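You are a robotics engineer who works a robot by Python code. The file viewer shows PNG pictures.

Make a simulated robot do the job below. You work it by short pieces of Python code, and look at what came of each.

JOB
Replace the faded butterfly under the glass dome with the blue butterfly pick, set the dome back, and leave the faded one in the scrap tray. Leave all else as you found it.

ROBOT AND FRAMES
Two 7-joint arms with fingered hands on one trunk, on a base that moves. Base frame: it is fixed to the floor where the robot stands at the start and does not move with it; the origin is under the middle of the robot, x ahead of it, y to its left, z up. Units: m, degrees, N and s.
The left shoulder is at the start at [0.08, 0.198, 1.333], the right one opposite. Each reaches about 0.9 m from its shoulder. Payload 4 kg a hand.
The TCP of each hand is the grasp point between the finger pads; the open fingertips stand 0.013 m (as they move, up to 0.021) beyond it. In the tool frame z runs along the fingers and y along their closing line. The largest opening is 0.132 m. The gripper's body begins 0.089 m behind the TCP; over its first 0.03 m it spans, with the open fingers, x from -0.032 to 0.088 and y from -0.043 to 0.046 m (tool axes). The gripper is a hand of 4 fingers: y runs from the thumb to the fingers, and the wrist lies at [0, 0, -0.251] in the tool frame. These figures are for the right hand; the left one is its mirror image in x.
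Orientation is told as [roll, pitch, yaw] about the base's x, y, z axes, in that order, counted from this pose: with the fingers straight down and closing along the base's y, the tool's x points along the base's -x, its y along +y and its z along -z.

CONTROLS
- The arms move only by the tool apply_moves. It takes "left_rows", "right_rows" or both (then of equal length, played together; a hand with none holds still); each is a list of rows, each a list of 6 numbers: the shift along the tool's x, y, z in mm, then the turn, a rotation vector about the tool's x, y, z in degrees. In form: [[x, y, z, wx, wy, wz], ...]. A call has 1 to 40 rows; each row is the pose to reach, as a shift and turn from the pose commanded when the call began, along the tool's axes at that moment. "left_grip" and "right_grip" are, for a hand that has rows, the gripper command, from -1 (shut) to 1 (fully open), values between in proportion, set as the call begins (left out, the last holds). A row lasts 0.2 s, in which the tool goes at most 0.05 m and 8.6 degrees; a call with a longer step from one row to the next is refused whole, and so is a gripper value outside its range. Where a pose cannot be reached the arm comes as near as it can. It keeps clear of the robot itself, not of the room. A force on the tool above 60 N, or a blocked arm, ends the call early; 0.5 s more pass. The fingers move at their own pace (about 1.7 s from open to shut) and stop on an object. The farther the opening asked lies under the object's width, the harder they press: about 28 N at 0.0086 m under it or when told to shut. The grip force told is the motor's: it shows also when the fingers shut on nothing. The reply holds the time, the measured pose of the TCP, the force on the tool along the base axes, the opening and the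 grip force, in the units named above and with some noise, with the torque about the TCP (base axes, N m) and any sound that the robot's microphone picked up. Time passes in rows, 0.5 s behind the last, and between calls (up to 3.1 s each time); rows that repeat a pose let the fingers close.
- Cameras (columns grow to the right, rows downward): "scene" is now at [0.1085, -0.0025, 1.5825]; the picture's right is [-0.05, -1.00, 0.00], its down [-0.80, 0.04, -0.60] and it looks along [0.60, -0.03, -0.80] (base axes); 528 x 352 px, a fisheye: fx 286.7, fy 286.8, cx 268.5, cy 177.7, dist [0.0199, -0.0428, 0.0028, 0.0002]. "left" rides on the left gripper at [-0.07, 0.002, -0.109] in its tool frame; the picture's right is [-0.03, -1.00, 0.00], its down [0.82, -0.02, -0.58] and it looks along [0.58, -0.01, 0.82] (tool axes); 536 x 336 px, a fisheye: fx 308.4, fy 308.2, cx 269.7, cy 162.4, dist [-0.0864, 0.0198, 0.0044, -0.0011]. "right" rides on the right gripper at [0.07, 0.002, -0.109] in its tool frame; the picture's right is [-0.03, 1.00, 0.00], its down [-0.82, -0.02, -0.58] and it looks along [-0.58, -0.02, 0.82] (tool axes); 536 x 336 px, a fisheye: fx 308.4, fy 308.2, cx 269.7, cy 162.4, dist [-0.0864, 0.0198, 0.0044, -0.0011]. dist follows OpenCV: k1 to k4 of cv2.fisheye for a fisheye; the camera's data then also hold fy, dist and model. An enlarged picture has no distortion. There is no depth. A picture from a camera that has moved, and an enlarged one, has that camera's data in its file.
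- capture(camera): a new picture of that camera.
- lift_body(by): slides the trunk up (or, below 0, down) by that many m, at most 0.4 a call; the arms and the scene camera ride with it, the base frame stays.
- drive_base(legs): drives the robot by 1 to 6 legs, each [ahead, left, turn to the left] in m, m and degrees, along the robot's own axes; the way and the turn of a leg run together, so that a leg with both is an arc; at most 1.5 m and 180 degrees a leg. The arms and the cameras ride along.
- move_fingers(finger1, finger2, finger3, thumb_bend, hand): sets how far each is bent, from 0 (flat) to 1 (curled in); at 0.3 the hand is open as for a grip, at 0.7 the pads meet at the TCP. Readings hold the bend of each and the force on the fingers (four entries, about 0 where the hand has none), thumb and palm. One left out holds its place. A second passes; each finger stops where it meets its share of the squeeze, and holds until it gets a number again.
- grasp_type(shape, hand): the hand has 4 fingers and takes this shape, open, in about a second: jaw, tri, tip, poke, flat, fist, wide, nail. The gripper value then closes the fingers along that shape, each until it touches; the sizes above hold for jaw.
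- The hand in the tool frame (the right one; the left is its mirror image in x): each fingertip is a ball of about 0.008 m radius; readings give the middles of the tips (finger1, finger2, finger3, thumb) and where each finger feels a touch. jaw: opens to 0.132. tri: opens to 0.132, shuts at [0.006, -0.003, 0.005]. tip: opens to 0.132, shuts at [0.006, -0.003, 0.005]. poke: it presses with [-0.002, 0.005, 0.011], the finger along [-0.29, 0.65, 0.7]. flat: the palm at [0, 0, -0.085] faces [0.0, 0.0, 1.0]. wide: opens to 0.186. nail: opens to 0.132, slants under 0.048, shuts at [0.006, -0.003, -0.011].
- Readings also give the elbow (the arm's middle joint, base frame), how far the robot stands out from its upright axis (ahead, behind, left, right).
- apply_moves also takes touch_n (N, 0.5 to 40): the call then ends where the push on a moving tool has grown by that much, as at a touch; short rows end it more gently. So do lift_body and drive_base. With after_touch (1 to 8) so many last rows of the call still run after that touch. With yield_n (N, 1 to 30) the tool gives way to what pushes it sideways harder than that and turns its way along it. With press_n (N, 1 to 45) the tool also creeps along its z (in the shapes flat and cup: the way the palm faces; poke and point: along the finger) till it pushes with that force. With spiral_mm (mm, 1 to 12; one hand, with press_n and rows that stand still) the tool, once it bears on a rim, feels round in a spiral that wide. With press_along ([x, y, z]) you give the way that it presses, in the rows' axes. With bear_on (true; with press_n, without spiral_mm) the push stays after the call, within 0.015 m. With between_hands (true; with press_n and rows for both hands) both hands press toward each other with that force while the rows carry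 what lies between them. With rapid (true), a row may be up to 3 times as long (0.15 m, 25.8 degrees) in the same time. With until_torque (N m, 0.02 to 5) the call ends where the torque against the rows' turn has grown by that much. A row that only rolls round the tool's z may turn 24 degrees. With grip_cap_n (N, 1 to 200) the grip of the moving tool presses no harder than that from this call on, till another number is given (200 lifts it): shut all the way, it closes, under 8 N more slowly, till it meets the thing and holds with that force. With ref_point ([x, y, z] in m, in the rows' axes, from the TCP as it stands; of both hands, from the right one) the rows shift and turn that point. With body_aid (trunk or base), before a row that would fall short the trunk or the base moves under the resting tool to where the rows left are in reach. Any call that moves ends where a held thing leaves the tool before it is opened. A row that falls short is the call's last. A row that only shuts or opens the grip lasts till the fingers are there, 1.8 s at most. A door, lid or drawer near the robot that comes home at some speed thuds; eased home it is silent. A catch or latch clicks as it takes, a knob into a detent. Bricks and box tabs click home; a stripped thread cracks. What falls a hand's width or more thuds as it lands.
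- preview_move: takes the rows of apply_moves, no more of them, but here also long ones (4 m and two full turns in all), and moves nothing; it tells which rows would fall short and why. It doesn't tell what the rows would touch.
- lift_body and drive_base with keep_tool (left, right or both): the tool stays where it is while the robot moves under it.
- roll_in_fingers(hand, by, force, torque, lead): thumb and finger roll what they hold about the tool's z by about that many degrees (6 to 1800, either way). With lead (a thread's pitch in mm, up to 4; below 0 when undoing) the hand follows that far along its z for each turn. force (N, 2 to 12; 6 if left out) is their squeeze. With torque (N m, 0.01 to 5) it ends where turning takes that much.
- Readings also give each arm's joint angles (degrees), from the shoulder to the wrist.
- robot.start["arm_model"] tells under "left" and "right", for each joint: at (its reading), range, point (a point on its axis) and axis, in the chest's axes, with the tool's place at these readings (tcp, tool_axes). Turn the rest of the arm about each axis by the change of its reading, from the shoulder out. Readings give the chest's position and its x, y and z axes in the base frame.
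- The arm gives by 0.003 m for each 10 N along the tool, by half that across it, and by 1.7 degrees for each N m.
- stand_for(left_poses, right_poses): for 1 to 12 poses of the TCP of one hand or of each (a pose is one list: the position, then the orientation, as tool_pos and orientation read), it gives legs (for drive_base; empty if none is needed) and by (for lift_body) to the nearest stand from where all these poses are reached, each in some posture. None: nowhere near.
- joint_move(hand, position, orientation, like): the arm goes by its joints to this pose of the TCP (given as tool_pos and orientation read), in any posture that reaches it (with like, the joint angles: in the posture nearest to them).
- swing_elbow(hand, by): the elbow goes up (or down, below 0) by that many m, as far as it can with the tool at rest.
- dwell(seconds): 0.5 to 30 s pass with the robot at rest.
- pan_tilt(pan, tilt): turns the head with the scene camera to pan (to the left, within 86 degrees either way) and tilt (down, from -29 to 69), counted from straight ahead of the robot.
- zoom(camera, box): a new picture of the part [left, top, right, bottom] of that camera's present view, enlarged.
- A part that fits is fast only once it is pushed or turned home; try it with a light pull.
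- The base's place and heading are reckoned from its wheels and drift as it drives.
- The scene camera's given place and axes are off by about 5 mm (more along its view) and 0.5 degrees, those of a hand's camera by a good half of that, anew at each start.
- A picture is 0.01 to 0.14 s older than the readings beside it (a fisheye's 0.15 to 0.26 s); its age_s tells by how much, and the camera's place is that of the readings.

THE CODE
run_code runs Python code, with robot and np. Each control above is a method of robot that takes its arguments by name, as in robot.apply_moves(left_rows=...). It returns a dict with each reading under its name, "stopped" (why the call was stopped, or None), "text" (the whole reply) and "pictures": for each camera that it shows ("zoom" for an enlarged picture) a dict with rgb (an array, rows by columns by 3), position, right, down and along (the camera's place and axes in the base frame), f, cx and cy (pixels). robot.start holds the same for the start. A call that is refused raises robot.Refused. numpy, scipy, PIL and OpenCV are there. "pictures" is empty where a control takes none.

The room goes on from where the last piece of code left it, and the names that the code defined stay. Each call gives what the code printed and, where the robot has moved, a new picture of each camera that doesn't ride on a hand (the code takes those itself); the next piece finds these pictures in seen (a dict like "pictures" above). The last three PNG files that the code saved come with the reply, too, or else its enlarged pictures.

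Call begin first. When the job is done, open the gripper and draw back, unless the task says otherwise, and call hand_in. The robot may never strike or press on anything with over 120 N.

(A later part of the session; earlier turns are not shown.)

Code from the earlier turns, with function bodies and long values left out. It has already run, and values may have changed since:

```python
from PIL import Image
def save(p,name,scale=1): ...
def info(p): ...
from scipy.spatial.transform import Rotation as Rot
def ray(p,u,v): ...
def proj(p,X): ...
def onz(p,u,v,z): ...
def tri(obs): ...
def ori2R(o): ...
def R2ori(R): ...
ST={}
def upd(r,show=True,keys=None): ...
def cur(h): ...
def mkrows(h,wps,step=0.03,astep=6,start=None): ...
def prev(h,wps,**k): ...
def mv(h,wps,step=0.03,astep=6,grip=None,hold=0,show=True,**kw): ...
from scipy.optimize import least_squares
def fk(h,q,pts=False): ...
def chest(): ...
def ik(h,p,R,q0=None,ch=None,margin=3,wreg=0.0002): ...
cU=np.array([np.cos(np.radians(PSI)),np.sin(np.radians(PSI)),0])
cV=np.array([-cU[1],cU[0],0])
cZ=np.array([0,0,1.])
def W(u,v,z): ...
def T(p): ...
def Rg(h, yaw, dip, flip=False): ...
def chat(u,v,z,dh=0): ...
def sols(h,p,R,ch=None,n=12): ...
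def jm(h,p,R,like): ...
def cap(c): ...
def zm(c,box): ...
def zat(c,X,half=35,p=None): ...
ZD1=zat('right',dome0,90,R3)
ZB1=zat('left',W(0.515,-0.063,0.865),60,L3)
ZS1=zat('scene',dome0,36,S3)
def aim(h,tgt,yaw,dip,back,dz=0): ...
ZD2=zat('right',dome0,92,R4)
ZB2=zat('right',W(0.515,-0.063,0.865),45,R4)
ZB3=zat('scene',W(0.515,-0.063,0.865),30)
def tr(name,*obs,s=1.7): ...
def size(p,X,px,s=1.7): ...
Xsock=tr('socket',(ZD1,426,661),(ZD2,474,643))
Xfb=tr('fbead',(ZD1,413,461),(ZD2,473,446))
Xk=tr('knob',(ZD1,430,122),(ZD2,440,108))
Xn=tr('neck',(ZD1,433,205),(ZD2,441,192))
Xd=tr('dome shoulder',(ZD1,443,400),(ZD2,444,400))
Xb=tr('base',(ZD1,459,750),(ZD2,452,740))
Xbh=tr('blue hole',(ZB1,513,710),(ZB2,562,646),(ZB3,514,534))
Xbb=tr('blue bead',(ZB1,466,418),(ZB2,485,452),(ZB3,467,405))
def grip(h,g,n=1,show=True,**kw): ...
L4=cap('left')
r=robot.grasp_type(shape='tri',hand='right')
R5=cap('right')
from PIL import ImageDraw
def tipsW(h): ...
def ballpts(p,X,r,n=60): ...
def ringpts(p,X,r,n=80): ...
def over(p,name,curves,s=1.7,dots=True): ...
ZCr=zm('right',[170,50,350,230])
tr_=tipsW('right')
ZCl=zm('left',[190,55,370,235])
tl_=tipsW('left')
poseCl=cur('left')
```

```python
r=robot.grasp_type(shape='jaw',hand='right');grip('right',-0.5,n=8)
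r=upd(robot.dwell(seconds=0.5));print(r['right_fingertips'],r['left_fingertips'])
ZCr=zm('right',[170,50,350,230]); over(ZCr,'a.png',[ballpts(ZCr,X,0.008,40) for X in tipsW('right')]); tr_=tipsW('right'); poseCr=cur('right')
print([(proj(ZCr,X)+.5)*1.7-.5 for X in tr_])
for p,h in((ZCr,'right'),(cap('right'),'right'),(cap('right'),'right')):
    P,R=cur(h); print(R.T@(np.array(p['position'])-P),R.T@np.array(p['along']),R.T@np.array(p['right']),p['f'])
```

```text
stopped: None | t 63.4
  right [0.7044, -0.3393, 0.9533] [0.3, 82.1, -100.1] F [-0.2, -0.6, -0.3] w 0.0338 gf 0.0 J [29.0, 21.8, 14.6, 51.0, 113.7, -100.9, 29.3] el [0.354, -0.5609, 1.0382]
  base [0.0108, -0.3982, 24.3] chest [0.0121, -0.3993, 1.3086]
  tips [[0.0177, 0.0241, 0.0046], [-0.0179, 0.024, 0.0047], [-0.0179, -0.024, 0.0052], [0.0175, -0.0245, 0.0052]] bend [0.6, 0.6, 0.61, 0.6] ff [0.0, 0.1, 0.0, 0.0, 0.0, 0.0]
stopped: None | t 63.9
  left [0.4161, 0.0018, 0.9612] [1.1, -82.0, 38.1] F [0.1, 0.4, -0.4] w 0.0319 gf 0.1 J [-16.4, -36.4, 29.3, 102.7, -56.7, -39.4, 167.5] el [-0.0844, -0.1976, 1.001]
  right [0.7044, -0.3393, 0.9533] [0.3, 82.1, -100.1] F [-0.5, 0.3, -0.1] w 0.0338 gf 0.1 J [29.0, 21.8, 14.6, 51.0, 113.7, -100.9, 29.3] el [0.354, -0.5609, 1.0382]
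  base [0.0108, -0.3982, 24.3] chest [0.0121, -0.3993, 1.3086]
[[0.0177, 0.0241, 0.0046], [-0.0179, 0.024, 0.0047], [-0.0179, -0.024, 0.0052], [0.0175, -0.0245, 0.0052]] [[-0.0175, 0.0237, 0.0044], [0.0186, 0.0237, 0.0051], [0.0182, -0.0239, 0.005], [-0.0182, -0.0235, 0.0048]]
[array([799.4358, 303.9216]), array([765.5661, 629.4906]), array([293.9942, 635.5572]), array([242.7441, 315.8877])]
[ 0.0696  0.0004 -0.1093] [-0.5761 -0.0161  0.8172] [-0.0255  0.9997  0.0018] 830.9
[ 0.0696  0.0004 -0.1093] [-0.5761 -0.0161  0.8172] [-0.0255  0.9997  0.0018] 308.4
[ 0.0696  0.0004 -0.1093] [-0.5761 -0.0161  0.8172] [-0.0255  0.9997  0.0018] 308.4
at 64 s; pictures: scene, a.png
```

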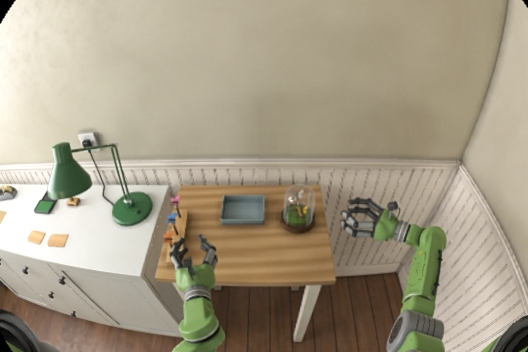

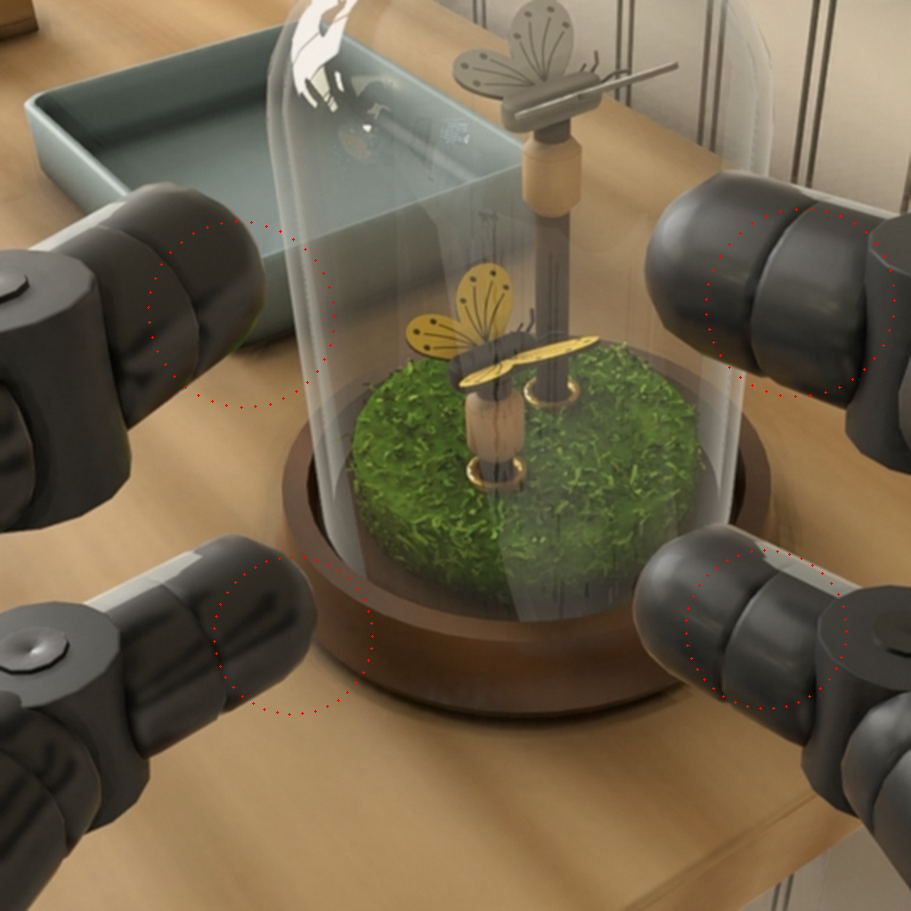

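```python
CAL={'right':np.zeros(6),'left':np.zeros(6),'scene':np.zeros(6)}
def fix(p,cam,c=None):
    c=CAL[cam] if c is None else c
    A=np.c_[p['right'],p['down'],p['along']]; U,_,Vt=np.linalg.svd(A); A=U@Vt
    q=dict(p); q['position']=np.array(p['position'])+A@c[:3]; B=A@Rot.from_rotvec(c[3:]).as_matrix()
    q['right'],q['down'],q['along']=B[:,0],B[:,1],B[:,2]; return q
def px(u,v,s=1.7): return np.array([(u+.5)/s-.5,(v+.5)/s-.5])
LM={'sock':[('right',ZD1,426,661),('right',ZD2,474,643),('scene',ZS1,413,529),('right',ZCr,552,392)],
'ysock':[('right',ZD1,492,729),('right',ZD2,423,715),('scene',ZS1,480,606)],
'fbead':[('right',ZD1,413,461),('right',ZD2,473,446),('scene',ZS1,425,398)],
'yw1':[('right',ZD1,407,562),('right',ZD2,418,528),('scene',ZS1,423,476)],
'yw2':[('right',ZD1,570,558),('right',ZD2,515,595),('scene',ZS1,553,474)],
'fw1':[('right',ZD1,314,322),('right',ZD2,468,288),('scene',ZS1,352,286)],
'fw2':[('right',ZD1,503,319),('right',ZD2,586,347),('scene',ZS1,504,284)],
'knob':[('right',ZD1,430,122),('right',ZD2,440,108),('scene',ZS1,479,228)],
'neck':[('right',ZD1,433,205),('right',ZD2,441,192)],
'bhole':[('left',ZB1,513,710),('right',ZB2,562,646),('scene',ZB3,514,534)],
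'bbead':[('left',ZB1,466,418),('right',ZB2,485,452),('scene',ZB3,467,405)],
'phole':[('left',ZB1,639,457),('right',ZB2,788,585),('scene',ZB3,557,320)],
'ohole':[('right',ZB2,305,714),('scene',ZB3,465,775)],
'rackFR':[('left',ZB1,806,376),('scene',ZB3,662,223)],
'tableFL':[('left',ZB1,736,124),('right',ZD2,220,211)],
'tableFR':[('right',ZD1,730,465),('scene',ZS1,697,228)],
}
# fingertips: use the camera-derived tool pose
MOUNT={'right':np.array([0.07,0.002,-0.109]),'left':np.array([-0.07,0.002,-0.109])}
def tipfix(p,h,pose,tips):
    P,R=pose; P2=np.array(p['position'])-R@MOUNT[h]; return tips+(P2-P)
FT=[('right',ZCr,X,uv) for X,uv in zip(tipfix(ZCr,'right',poseCr,tr_),[(740,268),(714,604),(236,614),(172,277)])]
lt=np.array([poseCl[0]+poseCl[1]@np.array(t) for t in ST['left_fingertips']])
FT+=[('left',ZCl,X,uv) for X,uv in zip(tipfix(ZCl,'left',poseCl,lt),[(122,290),(152,617),(629,626),(677,305)])]
def bundle():
    names=list(LM); X0=[tri([(p,*px(u,v)) for c,p,u,v in LM[n]])[0] for n in names]; cams=['right','left','scene']
    def f(x):
        cc={c:x[6*i:6*i+6] for i,c in enumerate(cams)}; res=[]; cache={}
        def P(c,p):
            if id(p) not in cache: cache[id(p)]=fix(p,c,cc[c])
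            return cache[id(p)]
        for i,n in enumerate(names):
            X=x[18+3*i:21+3*i]
            for c,p,u,v in LM[n]:
                D=np.linalg.norm(X-np.array(p['position'])); res+=list((proj(P(c,p),X)-px(u,v))/p['f']*D/0.0006)
        for c,p,X,uv in FT:
            D=np.linalg.norm(X-np.array(p['position'])); res+=list((proj(P(c,p),X)-px(*uv))/p['f']*D/0.0005)
        for c in cams:
            k=2 if c=='scene' else 1
            res+=list(cc[c][:3]/(0.003*k))+list(cc[c][3:]/(0.005*k))
        return np.array(res)
    s=least_squares(f,np.r_[np.zeros(18),np.ravel(X0)],x_scale=0.003)
    for i,c in enumerate(cams): CAL[c]=s.x[6*i:6*i+6]; print(c,CAL[c][:3]*1000,np.degrees(CAL[c][3:]))
    print('rms',np.sqrt(np.mean(s.fun**2)),'max',np.abs(s.fun).max())
    out={n:s.x[18+3*i:21+3*i] for i,n in enumerate(names)}
    for n in names: print(n,T(out[n]))
    return out
PT=bundle()
```

```text
right [2.7557 3.691  1.5482] [ 0.2271  0.5619 -0.1681]
left [ 0.4068 -2.0856  1.4349] [-0.4968  0.1935 -0.0238]
scene [1.2461 1.3117 4.6227] [ 0.1207 -0.2159  0.0448]
rms 0.5302387195206986 max 1.961359678755873
sock [ 0.6146 -0.4577  0.8322]
ysock [ 0.5854 -0.4747  0.8324]
fbead [ 0.6132 -0.4575  0.8898]
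yw1 [ 0.5981 -0.4563  0.8728]
yw2 [ 0.599  -0.4935  0.8726]
fw1 [ 0.628  -0.4362  0.9174]
fw2 [ 0.6289 -0.4788  0.9171]
knob [ 0.6    -0.4654  0.9662]
neck [ 0.6    -0.4652  0.9512]
bhole [ 0.5137 -0.0617  0.8211]
bbead [ 0.513  -0.0624  0.8782]
phole [ 0.5881 -0.0553  0.8216]
ohole [ 0.4392 -0.0677  0.8208]
rackFR [ 0.6268 -0.0766  0.8202]
tableFL [ 0.7726 -0.0093  0.7984]
tableFR [ 0.7762 -0.5651  0.8   ]
at 64 s; pictures: none, as the robot has not moved
```

```python
_cap,_zm=cap,zm
def cap(c): return fix(_cap(c),c)
def zm(c,box): return fix(_zm(c,box),c)
def truepose(h):
    p=_cap(h); P,R=cur(h); return np.array(p['position'])-R@MOUNT[h],R
DC=W(0.600,-0.4653,0.875)
RD=Rg('right',30,6)
pre=DC-RD[:,2]*0.11
park=W(0.445,-0.485,0.875)
prev('right',[(pre+cZ*0.03,RD),(pre,RD),(DC,RD),(DC+cZ*0.15,RD),(park+cZ*0.15,RD),(park-cZ*0.01,RD)],step=0.045)
mv('right',[(pre+cZ*0.03,RD),(pre,RD)],grip=1,hold=3)
print(T(truepose('right')[0]),T(cur('right')[0]),T(pre))
R6=cap('right')
over(R6,'a.png',[ringpts(R6,W(.6,-.4653,z),0.049) for z in (0.857,0.893)]+[ringpts(R6,W(.6,-.4653,.812),0.0595)],s=2)
```

```text
every row is in reach
right fingertips at the last pose, as now bent (base frame): [[0.629, -0.265, 0.883], [0.627, -0.268, 0.847], [0.588, -0.24, 0.847], [0.589, -0.236, 0.883]]
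stopped: None | t 65.9
  right [0.6735, -0.262, 0.886] [0.9, 84.4, -124.6] F [-0.7, 0.6, 0.9] w 0.1313 gf 0.0 J [12.3, -0.2, 14.0, 69.1, 102.2, -48.9, 8.4] el [0.2383, -0.5333, 0.9868]
  base [0.0108, -0.3982, 24.3] chest [0.0101, -0.3999, 1.309]
[ 0.5042 -0.5177  0.8862] [ 0.5042 -0.5177  0.886 ] [ 0.5053 -0.52    0.8865]
at 66 s; pictures: scene, a.png
```

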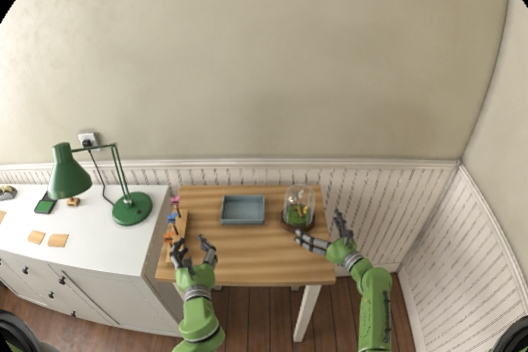

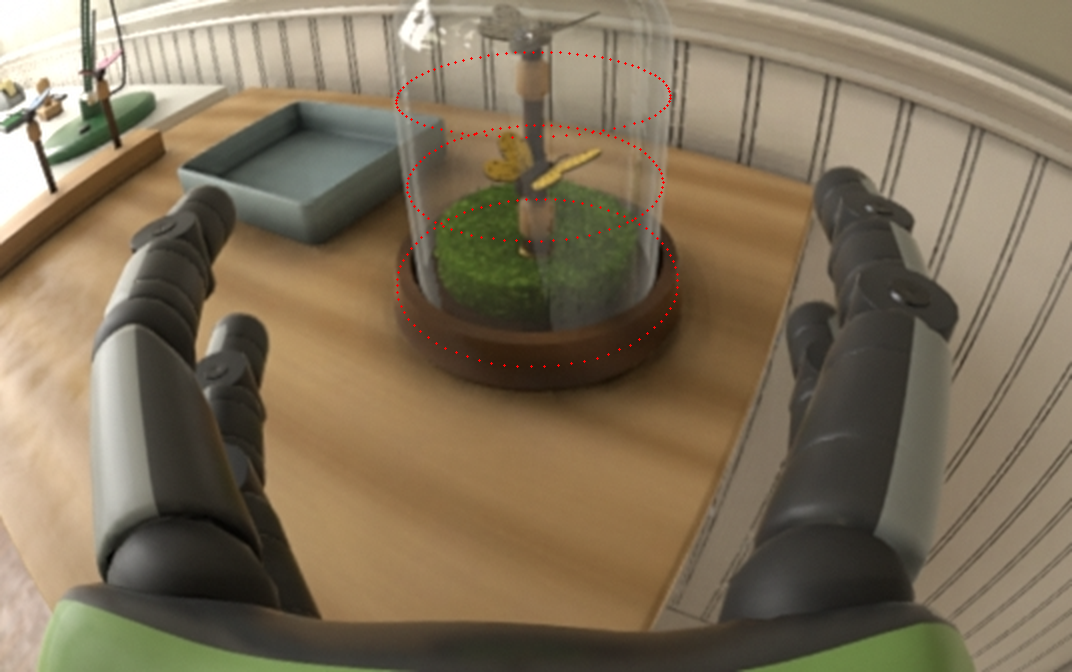

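```python
G=DC-RD[:,2]*0.002
mv('right',[(G,RD)],step=0.01,touch_n=4)
print(T(cur('right')[0]),T(G),ST['right_finger forces'])
R7=cap('right'); over(R7,'a.png',[ringpts(R7,W(.6,-.4653,z),0.049) for z in (0.857,0.893)],s=2)
save(zat('scene',DC,50),'b.png',1.7)
save(zat('left',DC,70),'c.png',1.7)
```

```text
stopped: None | t 70.8
  right [0.7391, -0.1779, 0.8767] [-2.0, 83.8, -127.1] F [0.7, -0.9, -0.2] w 0.1313 gf 0.1 J [3.6, 23.6, 3.3, 47.4, 112.8, -39.9, -8.6] el [0.3304, -0.4848, 1.0184]
  base [0.0108, -0.3982, 24.3] chest [0.0116, -0.3996, 1.308]
[ 0.5988 -0.4684  0.8767] [ 0.5983 -0.4663  0.8752] [0.1, 0.0, 0.0, 0.0, 0.1, 0.0]
at 71 s; pictures: scene, a.png, b.png, c.png
```

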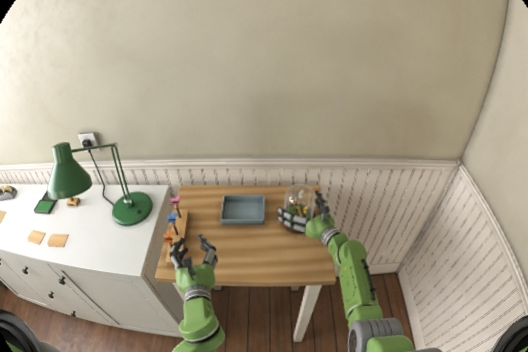

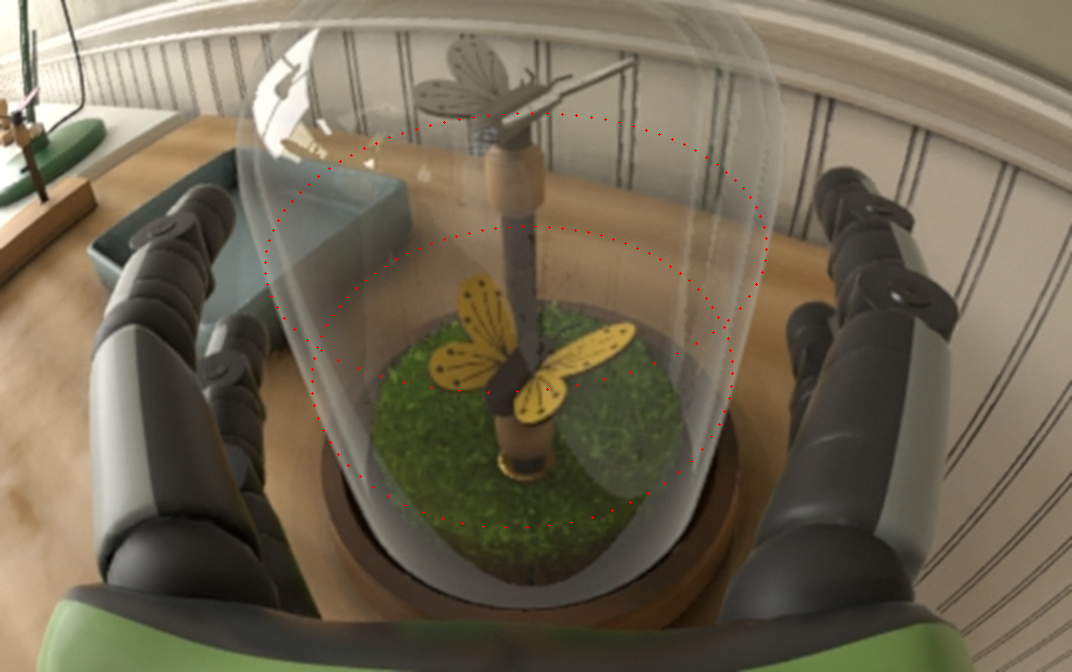

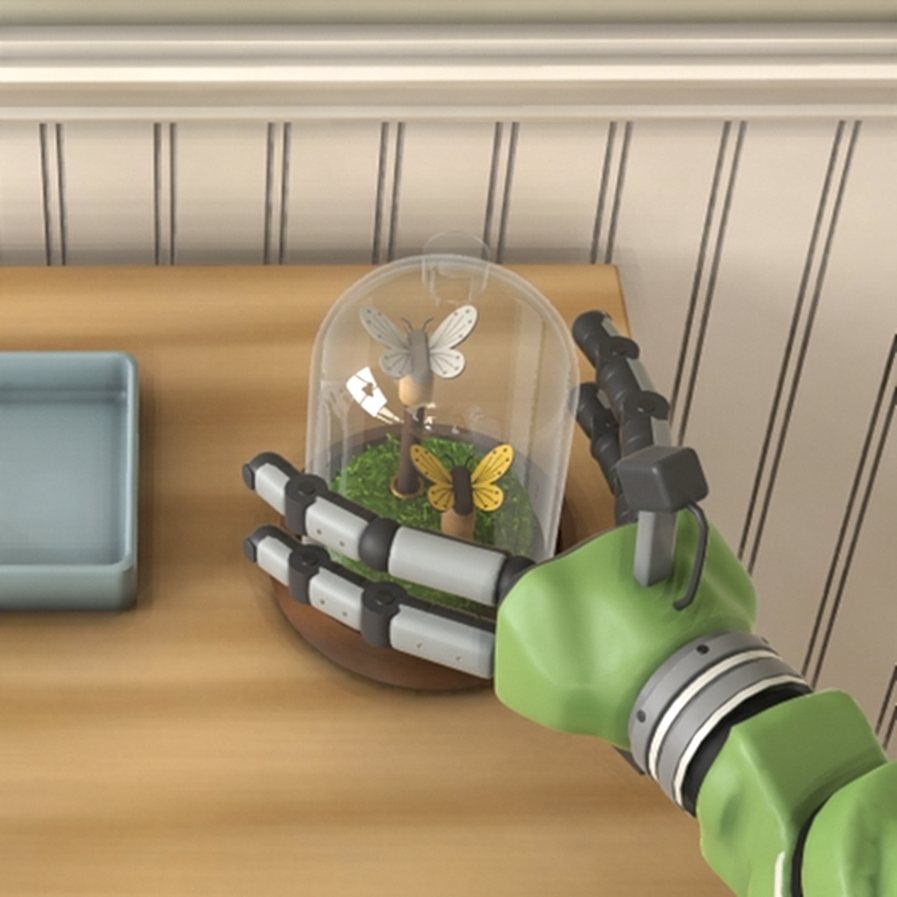

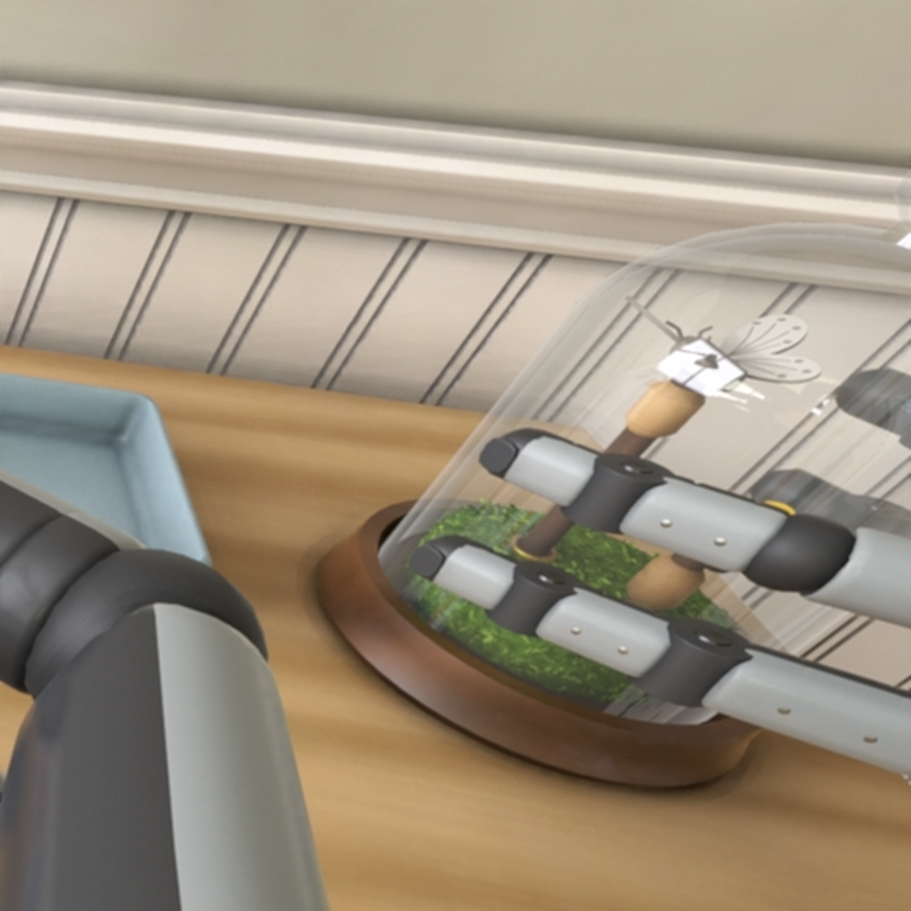

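```python
def rel(h,d,n=1,hold=0,show=True,grip=None,**kw):
    P,R=cur(h); l=R.T@np.array(d)*1000
    rows=[[float(x) for x in l*(i+1)/n]+[0,0,0] for i in range(n)]; rows+=[rows[-1]]*hold
    a={h+'_rows':rows}
    if grip is not None: a[h+'_grip']=grip
    r=robot.apply_moves(**a,**kw); upd(r,show,[h])
    if show: print('  T',T(cur(h)[0]),'ff',r[h+'_finger forces'],'tq',r[h+'_ft_torque'])
    return r
rel('right',G-cur('right')[0],hold=1)
F0=robot.dwell(seconds=1.0)['right_force'];print(F0)
r=grip('right',-1,n=8,grip_cap_n=15)
print(r['text'])
R8=cap('right');save(R8,'a.png',2)
```

```text
stopped: None | t 72.1
  right [0.7375, -0.1758, 0.8727] [-1.6, 83.8, -127.2] F [-1.1, 0.0, 0.5] w 0.1313 gf 0.0 J [3.4, 23.8, 3.0, 47.2, 113.3, -39.8, -9.3] el [0.3279, -0.4831, 1.0202]
  base [0.0108, -0.3982, 24.3] chest [0.0116, -0.3996, 1.308]
  T [ 0.5982 -0.4658  0.8727] ff [0.0, 0.0, 0.1, 0.1, 0.1, 0.0] tq [0.0, 0.04, -0.01]
[-0.3, -0.3, 0.4]
stopped: None | t 76.5
  right [0.7375, -0.1755, 0.8728] [-1.8, 83.7, -127.1] F [-0.7, 1.0, 1.0] w 0.0931 gf 15.0 J [3.4, 23.8, 2.9, 47.2, 113.4, -39.8, -9.4] el [0.3279, -0.4831, 1.0202]
  base [0.0108, -0.3982, 24.3] chest [0.0116, -0.3995, 1.308]
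  tips [[0.0179, 0.0552, 0.005], [-0.0178, 0.0554, 0.006], [-0.0186, -0.0532, 0.0058], [0.0181, -0.0541, 0.0052]] bend [0.42, 0.41, 0.43, 0.43] ff [13.3, 13.0, 13.4, 0.1, 13.2, 0.1]
clock: 76.5
left_tool_pos: [0.4137, 0.0032, 0.9623]
left_orientation: [0.7, -82.0, 38.5]
left_force: [-0.1, 0.0, 0.4]
left_mean force: [-0.01, -0.01, 0.07]
left_ft_torque: [0.01, -0.03, -0.01]
left_width: 0.0319
left_finger_force: 0.1
left_shape: tip
left_bend: [0.6, 0.6, 0.6, 0.61]
left_finger forces: [0.0, 0.0, 0.0, 0.0, 0.0, 0.0]
left_fingertips: [[-0.0175, 0.0237, 0.0044], [0.0186, 0.0237, 0.0051], [0.0182, -0.0239, 0.005], [-0.0182, -0.0235, 0.0048]]
left_joint angles: [-16.4, -36.4, 29.3, 102.8, -56.7, -39.4, 167.5]
left_elbow: [-0.0844, -0.1976, 1.001]
right_tool_pos: [0.7375, -0.1755, 0.8728]
right_orientation: [-1.8, 83.7, -127.1]
right_force: [-0.7, 1.0, 1.0]
right_mean force: [-0.08, 0.19, -0.02]
right_ft_torque: [0.0, -0.01, 0.01]
right_width: 0.0931
right_finger_force: 15.0
right_shape: jaw
right_bend: [0.42, 0.41, 0.43, 0.43]
right_finger forces: [13.3, 13.0, 13.4, 0.1, 13.2, 0.1]
right_fingertips: [[0.0179, 0.0552, 0.005], [-0.0178, 0.0554, 0.006], [-0.0186, -0.0532, 0.0058], [0.0181, -0.0541, 0.0052]]
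right_touch: [[0.0184, 0.0499, 0.0048], [-0.0181, 0.0506, 0.0044], [-0.0173, -0.0484, 0.0054], [0.0185, -0.0495, 0.0058]]
right_joint angles: [3.4, 23.8, 2.9, 47.2, 113.4, -39.8, -9.4]
right_elbow: [0.3279, -0.4831, 1.0202]
right joints allow a turn about the tool's z of: [200.0, -160.0]
trunk travel left (down, up): [-0.718, 0.122]
robot x, y, heading: [0.0108, -0.3982, 24.3]
stands out: [0.802, 0.275, 0.294, 0.284]
chest position: [0.0116, -0.3995, 1.308]
chest axes: [[0.9095, 0.4157, -0.0018], [-0.4157, 0.9095, 0.0], [0.0017, 0.0008, 1.0]]
head pan, tilt: [0.0, 42.0]
at 77 s; pictures: scene, a.png
```

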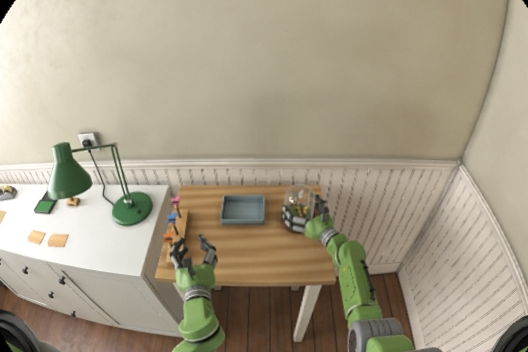

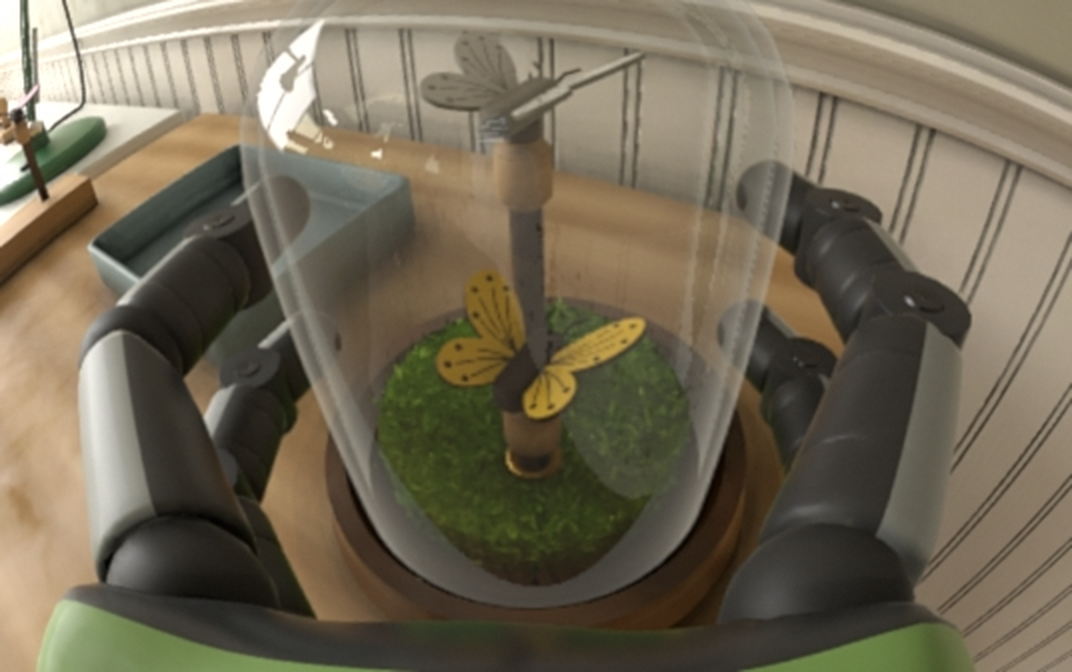

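```python
DOME_GRASP=cur('right'); DOME_GRASP_Q=list(ST['right_joint angles']); DOME_PIC=R8
r=rel('right',cZ*0.025,n=8,hold=4);print(r.get('right_mean force'))
R9=cap('right');save(R9,'a.png',2)
save(zat('scene',DC,50),'b.png',1.7)
```

```text
stopped: None | t 79.0
  right [0.738, -0.1763, 0.8986] [-2.0, 83.8, -127.2] F [1.1, 0.4, -3.0] w 0.093 gf 14.8 J [3.3, 19.4, 8.3, 51.7, 105.0, -38.6, 0.1] el [0.3178, -0.4858, 1.0182]
  base [0.0108, -0.3982, 24.3] chest [0.012, -0.3995, 1.308]
  T [ 0.5984 -0.4665  0.8986] ff [13.4, 13.2, 13.4, 0.0, 13.2, 0.1] tq [-0.02, 0.01, 0.01]
[0.0, -0.43, -2.2]
at 79 s; pictures: scene, a.png, b.png
```

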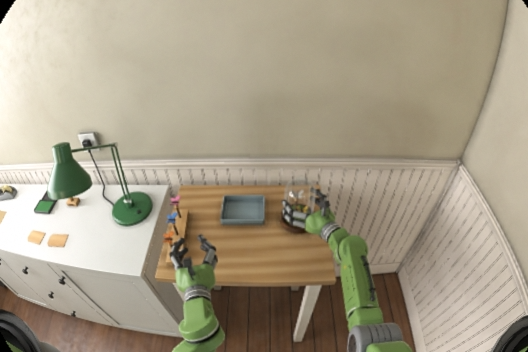

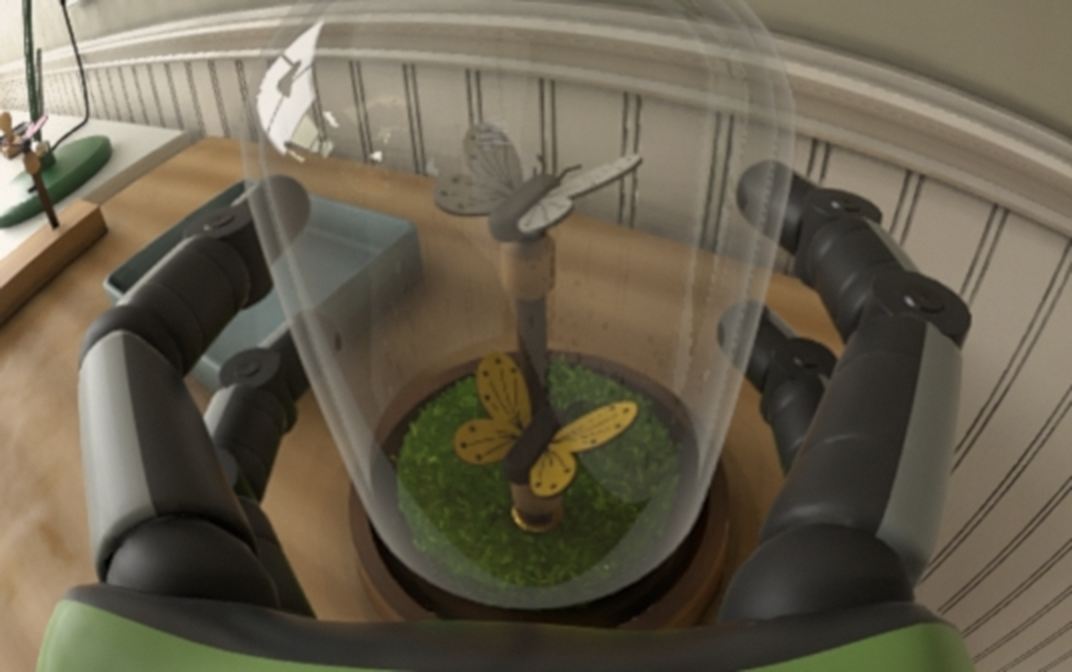

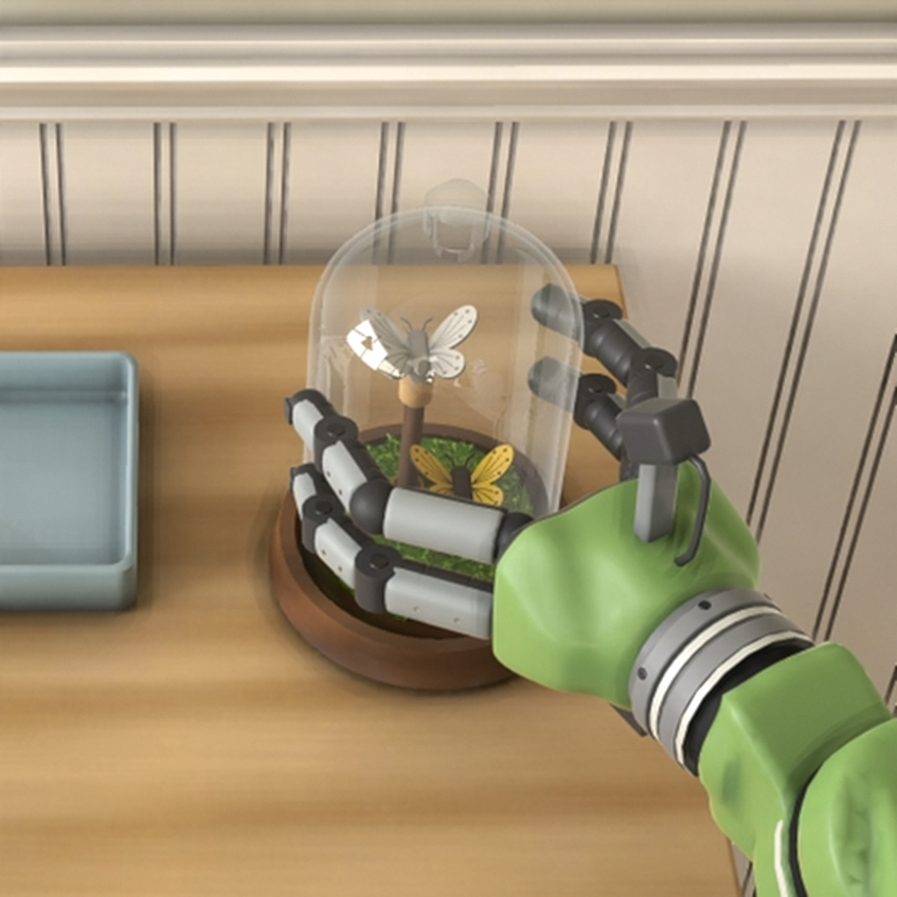

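```python
r=rel('right',cZ*0.06+cU*0.002+cV*0.001,n=12,hold=1)
r=rel('right',cZ*0.065,n=12,hold=3);print(r.get('right_mean force'))
R10=cap('right');save(R10,'a.png',2)
save(zat('left',DC+cZ*0.05,90),'b.png',1.7)
```

```text
stopped: None | t 81.9
  right [0.7399, -0.1739, 0.9578] [-2.0, 83.8, -127.2] F [0.4, 0.1, -1.6] w 0.093 gf 14.6 J [3.3, 11.9, 20.2, 58.3, 88.5, -39.4, 20.3] el [0.3078, -0.4915, 1.0207]
  base [0.0108, -0.3982, 24.3] chest [0.012, -0.3995, 1.308]
  T [ 0.6012 -0.4651  0.9578] ff [13.4, 13.2, 13.4, 0.1, 13.2, 0.0] tq [0.04, 0.0, 0.03]
stopped: None | t 85.0
  right [0.7391, -0.1738, 1.0238] [-1.9, 83.8, -127.3] F [-0.3, 0.2, -2.8] w 0.093 gf 15.5 J [3.2, 7.3, 31.0, 62.2, 76.1, -43.1, 37.7] el [0.3043, -0.4896, 1.0333]
  base [0.0108, -0.3982, 24.3] chest [0.012, -0.3995, 1.308]
  T [ 0.6005 -0.4647  1.0238] ff [13.4, 13.2, 13.4, 0.1, 13.2, 0.1] tq [0.02, 0.0, 0.01]
[-0.37, -0.37, -2.32]
at 85 s; pictures: scene, a.png, b.png
```

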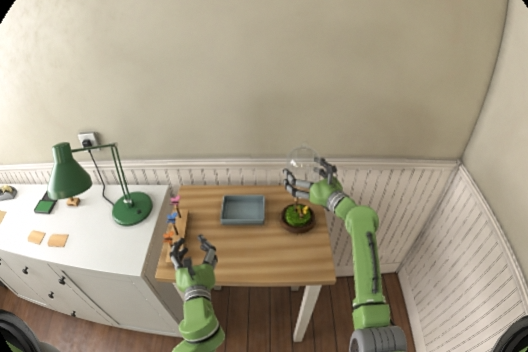

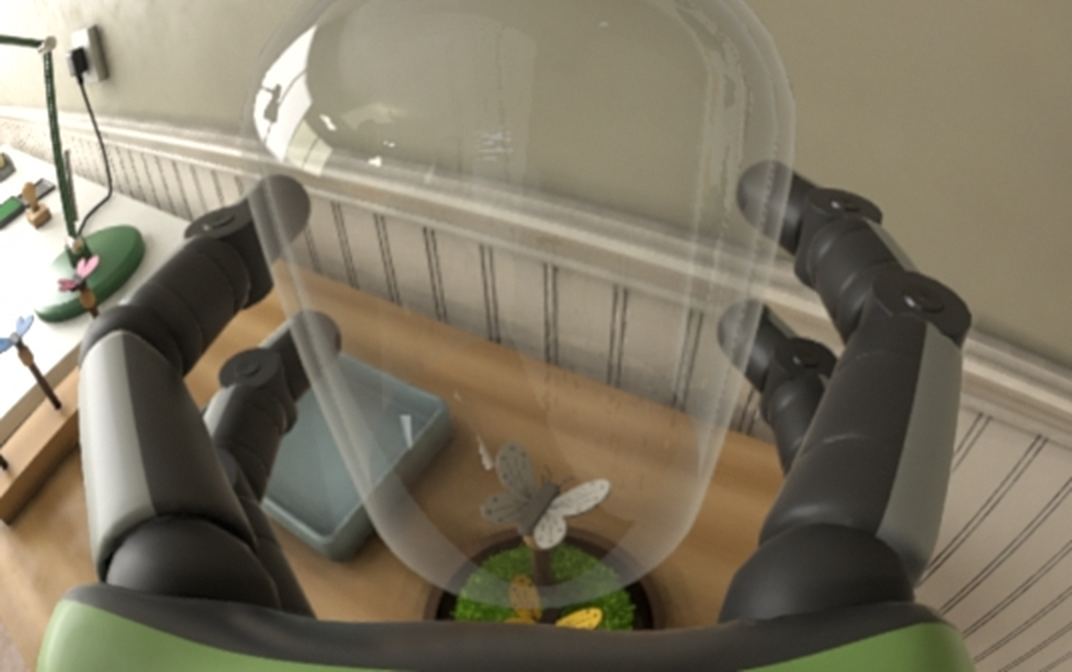

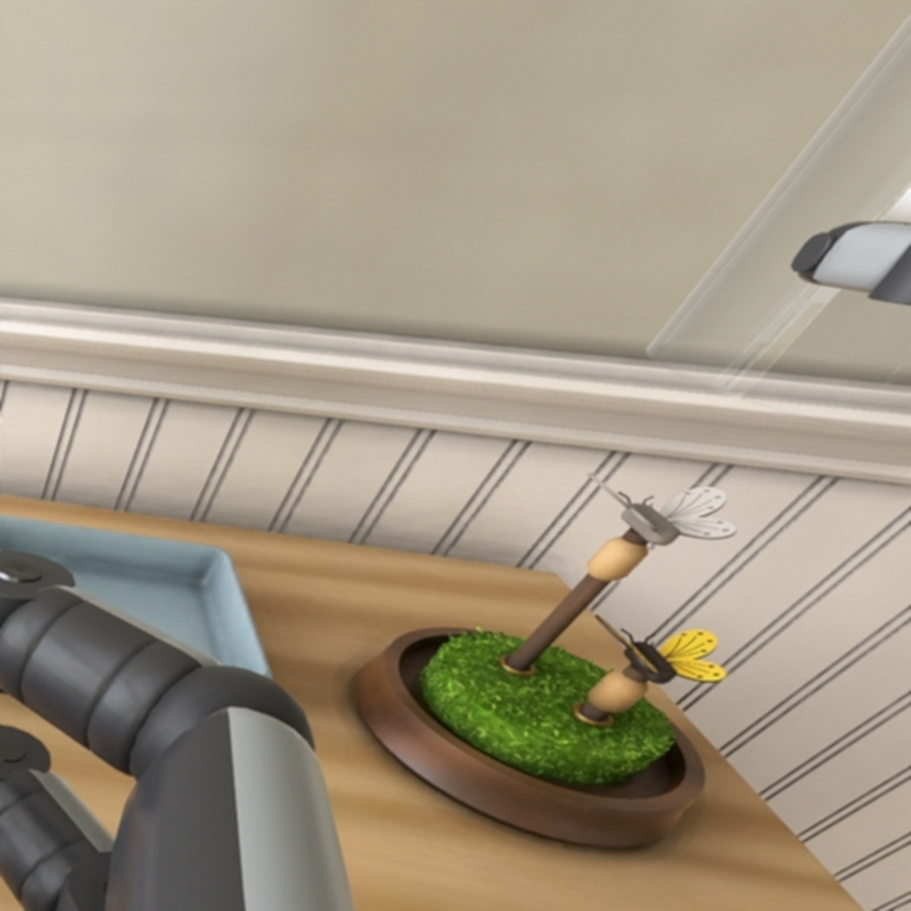

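```python
P=T(cur('right')[0])
rel('right',W(0.44,-0.49,P[2])-W(*P),n=10,hold=1)
rel('right',cZ*(0.888-P[2]),n=10,hold=2)
r=rel('right',-cZ*0.035,n=30,touch_n=2.5)
r=upd(robot.dwell(seconds=1));print(r['right_force'])
R11=cap('right');save(R11,'a.png',2)
save(zat('scene',W(.44,-.49,.86),50),'b.png',1.7)
```

```text
stopped: None | t 87.7
  right [0.6058, -0.2639, 1.0246] [-1.7, 83.6, -127.2] F [0.3, -0.1, -1.5] w 0.093 gf 14.5 J [9.7, -26.7, 41.0, 91.7, 77.5, -52.6, 44.0] el [0.1633, -0.5448, 1.0053]
  base [0.0108, -0.3982, 24.3] chest [0.0112, -0.3998, 1.308]
  T [ 0.4418 -0.4914  1.0246] ff [13.4, 13.2, 13.4, 0.0, 13.2, 0.0] tq [-0.01, -0.01, 0.0]
stopped: None | t 90.1
  right [0.6043, -0.2636, 0.887] [-1.6, 83.6, -127.0] F [0.4, -1.2, -3.5] w 0.093 gf 14.7 J [9.6, -16.1, 21.4, 78.8, 99.4, -45.7, 10.2] el [0.1687, -0.5446, 0.9824]
  base [0.0108, -0.3982, 24.3] chest [0.0111, -0.3999, 1.308]
  T [ 0.4406 -0.4905  0.887 ] ff [13.4, 13.1, 13.4, 0.0, 13.1, 0.0] tq [0.0, -0.03, 0.0]
stopped: stopped in row 29 (right hand): the force on the tool changed by as much as was asked; the commanded pose now lies on the row's line, as far along as the tool got | t 96.3
  right [0.6046, -0.2628, 0.8588] [-2.0, 83.6, -127.4] F [-0.1, 0.1, -0.4] w 0.093 gf 14.8 J [9.4, -12.6, 17.0, 74.6, 105.5, -45.6, 2.3] el [0.175, -0.5424, 0.9807]
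  base [0.0108, -0.3982, 24.3] chest [0.0105, -0.3992, 1.3093]
  T [ 0.4412 -0.4899  0.8588] ff [13.3, 13.1, 13.7, 0.0, 12.7, 0.0] tq [0.04, -0.02, -0.01]
stopped: None | t 97.3
  left [0.4145, 0.0033, 0.9606] [1.0, -82.0, 38.4] F [0.4, 0.4, -0.9] w 0.0319 gf 0.0 J [-16.4, -36.3, 29.3, 102.6, -56.6, -39.3, 167.4] el [-0.0833, -0.2011, 1.0001]
  right [0.6046, -0.2628, 0.8588] [-1.9, 83.8, -127.5] F [-0.4, 0.8, -1.6] w 0.093 gf 15.2 J [9.4, -12.6, 17.0, 74.6, 105.4, -45.6, 2.3] el [0.175, -0.5424, 0.9807]
  base [0.0108, -0.3982, 24.3] chest [0.0106, -0.3992, 1.3093]
[-0.4, 0.8, -1.6]
at 97 s; pictures: scene, a.png, b.png
```

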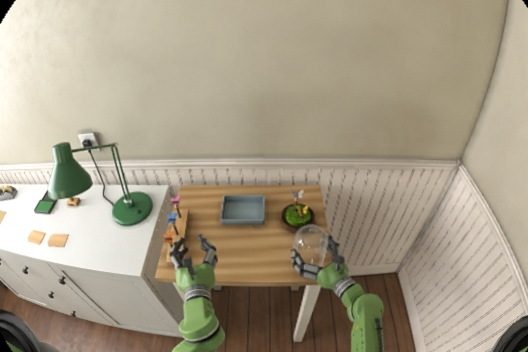

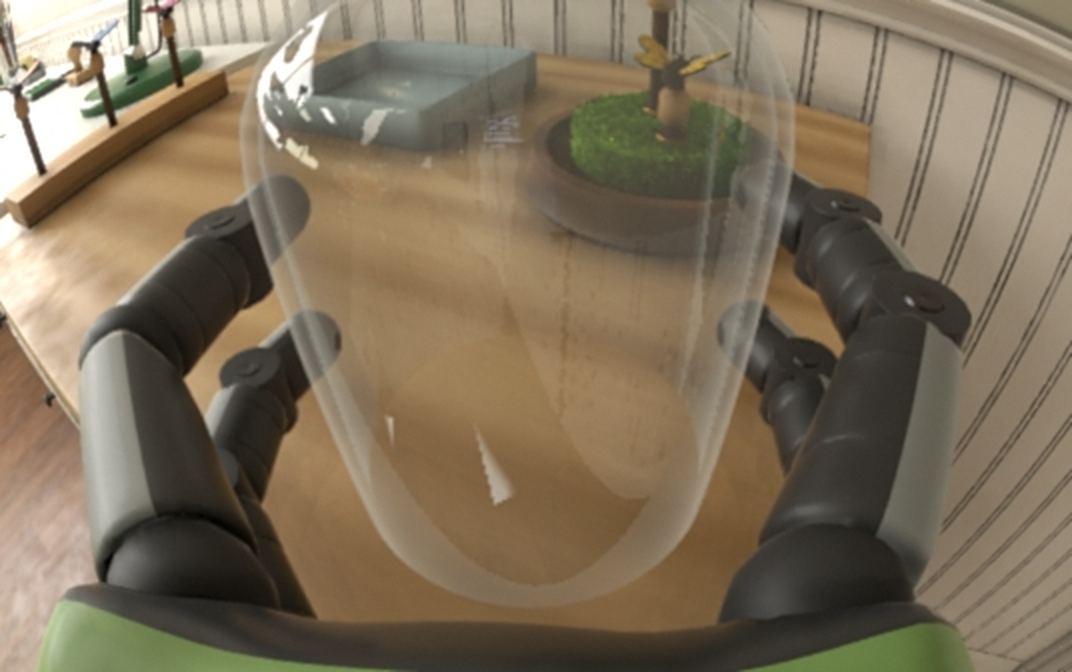

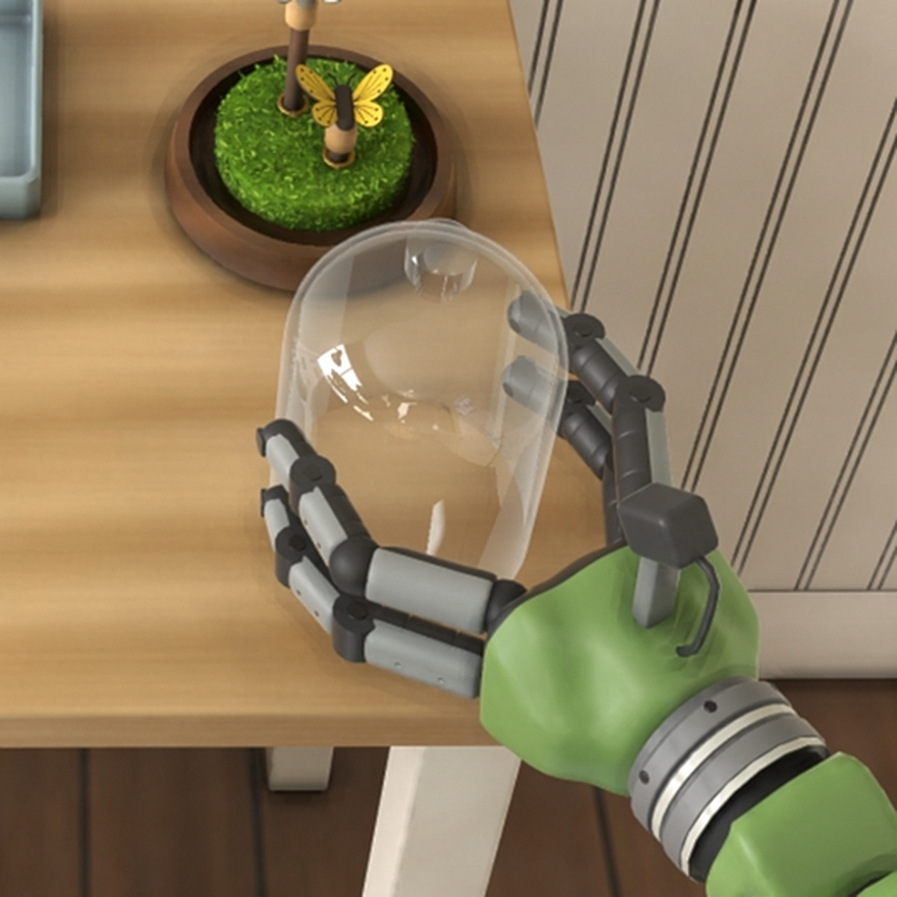

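```python
r=rel('right',-cZ*0.0007,n=1,hold=4);print(r.get('right_mean force'))
DOME_PARK=cur('right')
grip('right',1,n=5)
R12=cap('right');save(R12,'a.png',2)
d=-RD[:,2].copy()
rel('right',d*0.10,n=10,hold=1)
save(zat('scene',W(.44,-.49,.86),50),'b.png',1.7)
```

```text
stopped: None | t 98.4
  right [0.6046, -0.2628, 0.8588] [-1.9, 83.8, -127.5] F [-0.1, 1.0, -0.7] w 0.093 gf 15.1 J [9.4, -12.6, 17.0, 74.6, 105.4, -45.6, 2.3] el [0.175, -0.5424, 0.9807]
  base [0.0108, -0.3982, 24.3] chest [0.0106, -0.3992, 1.3093]
  T [ 0.4412 -0.4899  0.8588] ff [13.2, 13.1, 13.7, 0.1, 12.7, 0.1] tq [0.03, -0.01, 0.03]
[-0.26, 0.11, -1.16]
stopped: None | t 100.8
  right [0.6046, -0.263, 0.8584] [-1.8, 83.6, -127.2] F [0.5, -0.6, -0.5] w 0.132 gf 0.1 J [9.5, -12.6, 16.9, 74.6, 105.5, -45.7, 2.2] el [0.175, -0.5424, 0.9807]
  base [0.0108, -0.3982, 24.3] chest [0.0105, -0.3992, 1.3093]
  tips [[0.0181, 0.0745, 0.0051], [-0.0182, 0.0731, 0.0048], [-0.0184, -0.0735, 0.0051], [0.0189, -0.0739, 0.006]] bend [0.3, 0.3, 0.3, 0.3] ff [0.0, 0.0, 0.0, 0.0, 0.0, 0.0]
stopped: None | t 103.8
  right [0.5473, -0.3449, 0.8673] [-1.4, 83.6, -126.8] F [-0.2, 0.1, 0.3] w 0.132 gf 0.0 J [25.0, -25.6, 19.3, 85.8, 107.1, -63.9, 8.9] el [0.1087, -0.5457, 0.9834]
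  base [0.0108, -0.3982, 24.3] chest [0.01, -0.3994, 1.3093]
  T [ 0.355  -0.5408  0.8673] ff [0.0, 0.0, 0.1, 0.1, 0.0, 0.1] tq [0.0, -0.04, 0.0]
at 104 s; pictures: scene, a.png, b.png
```

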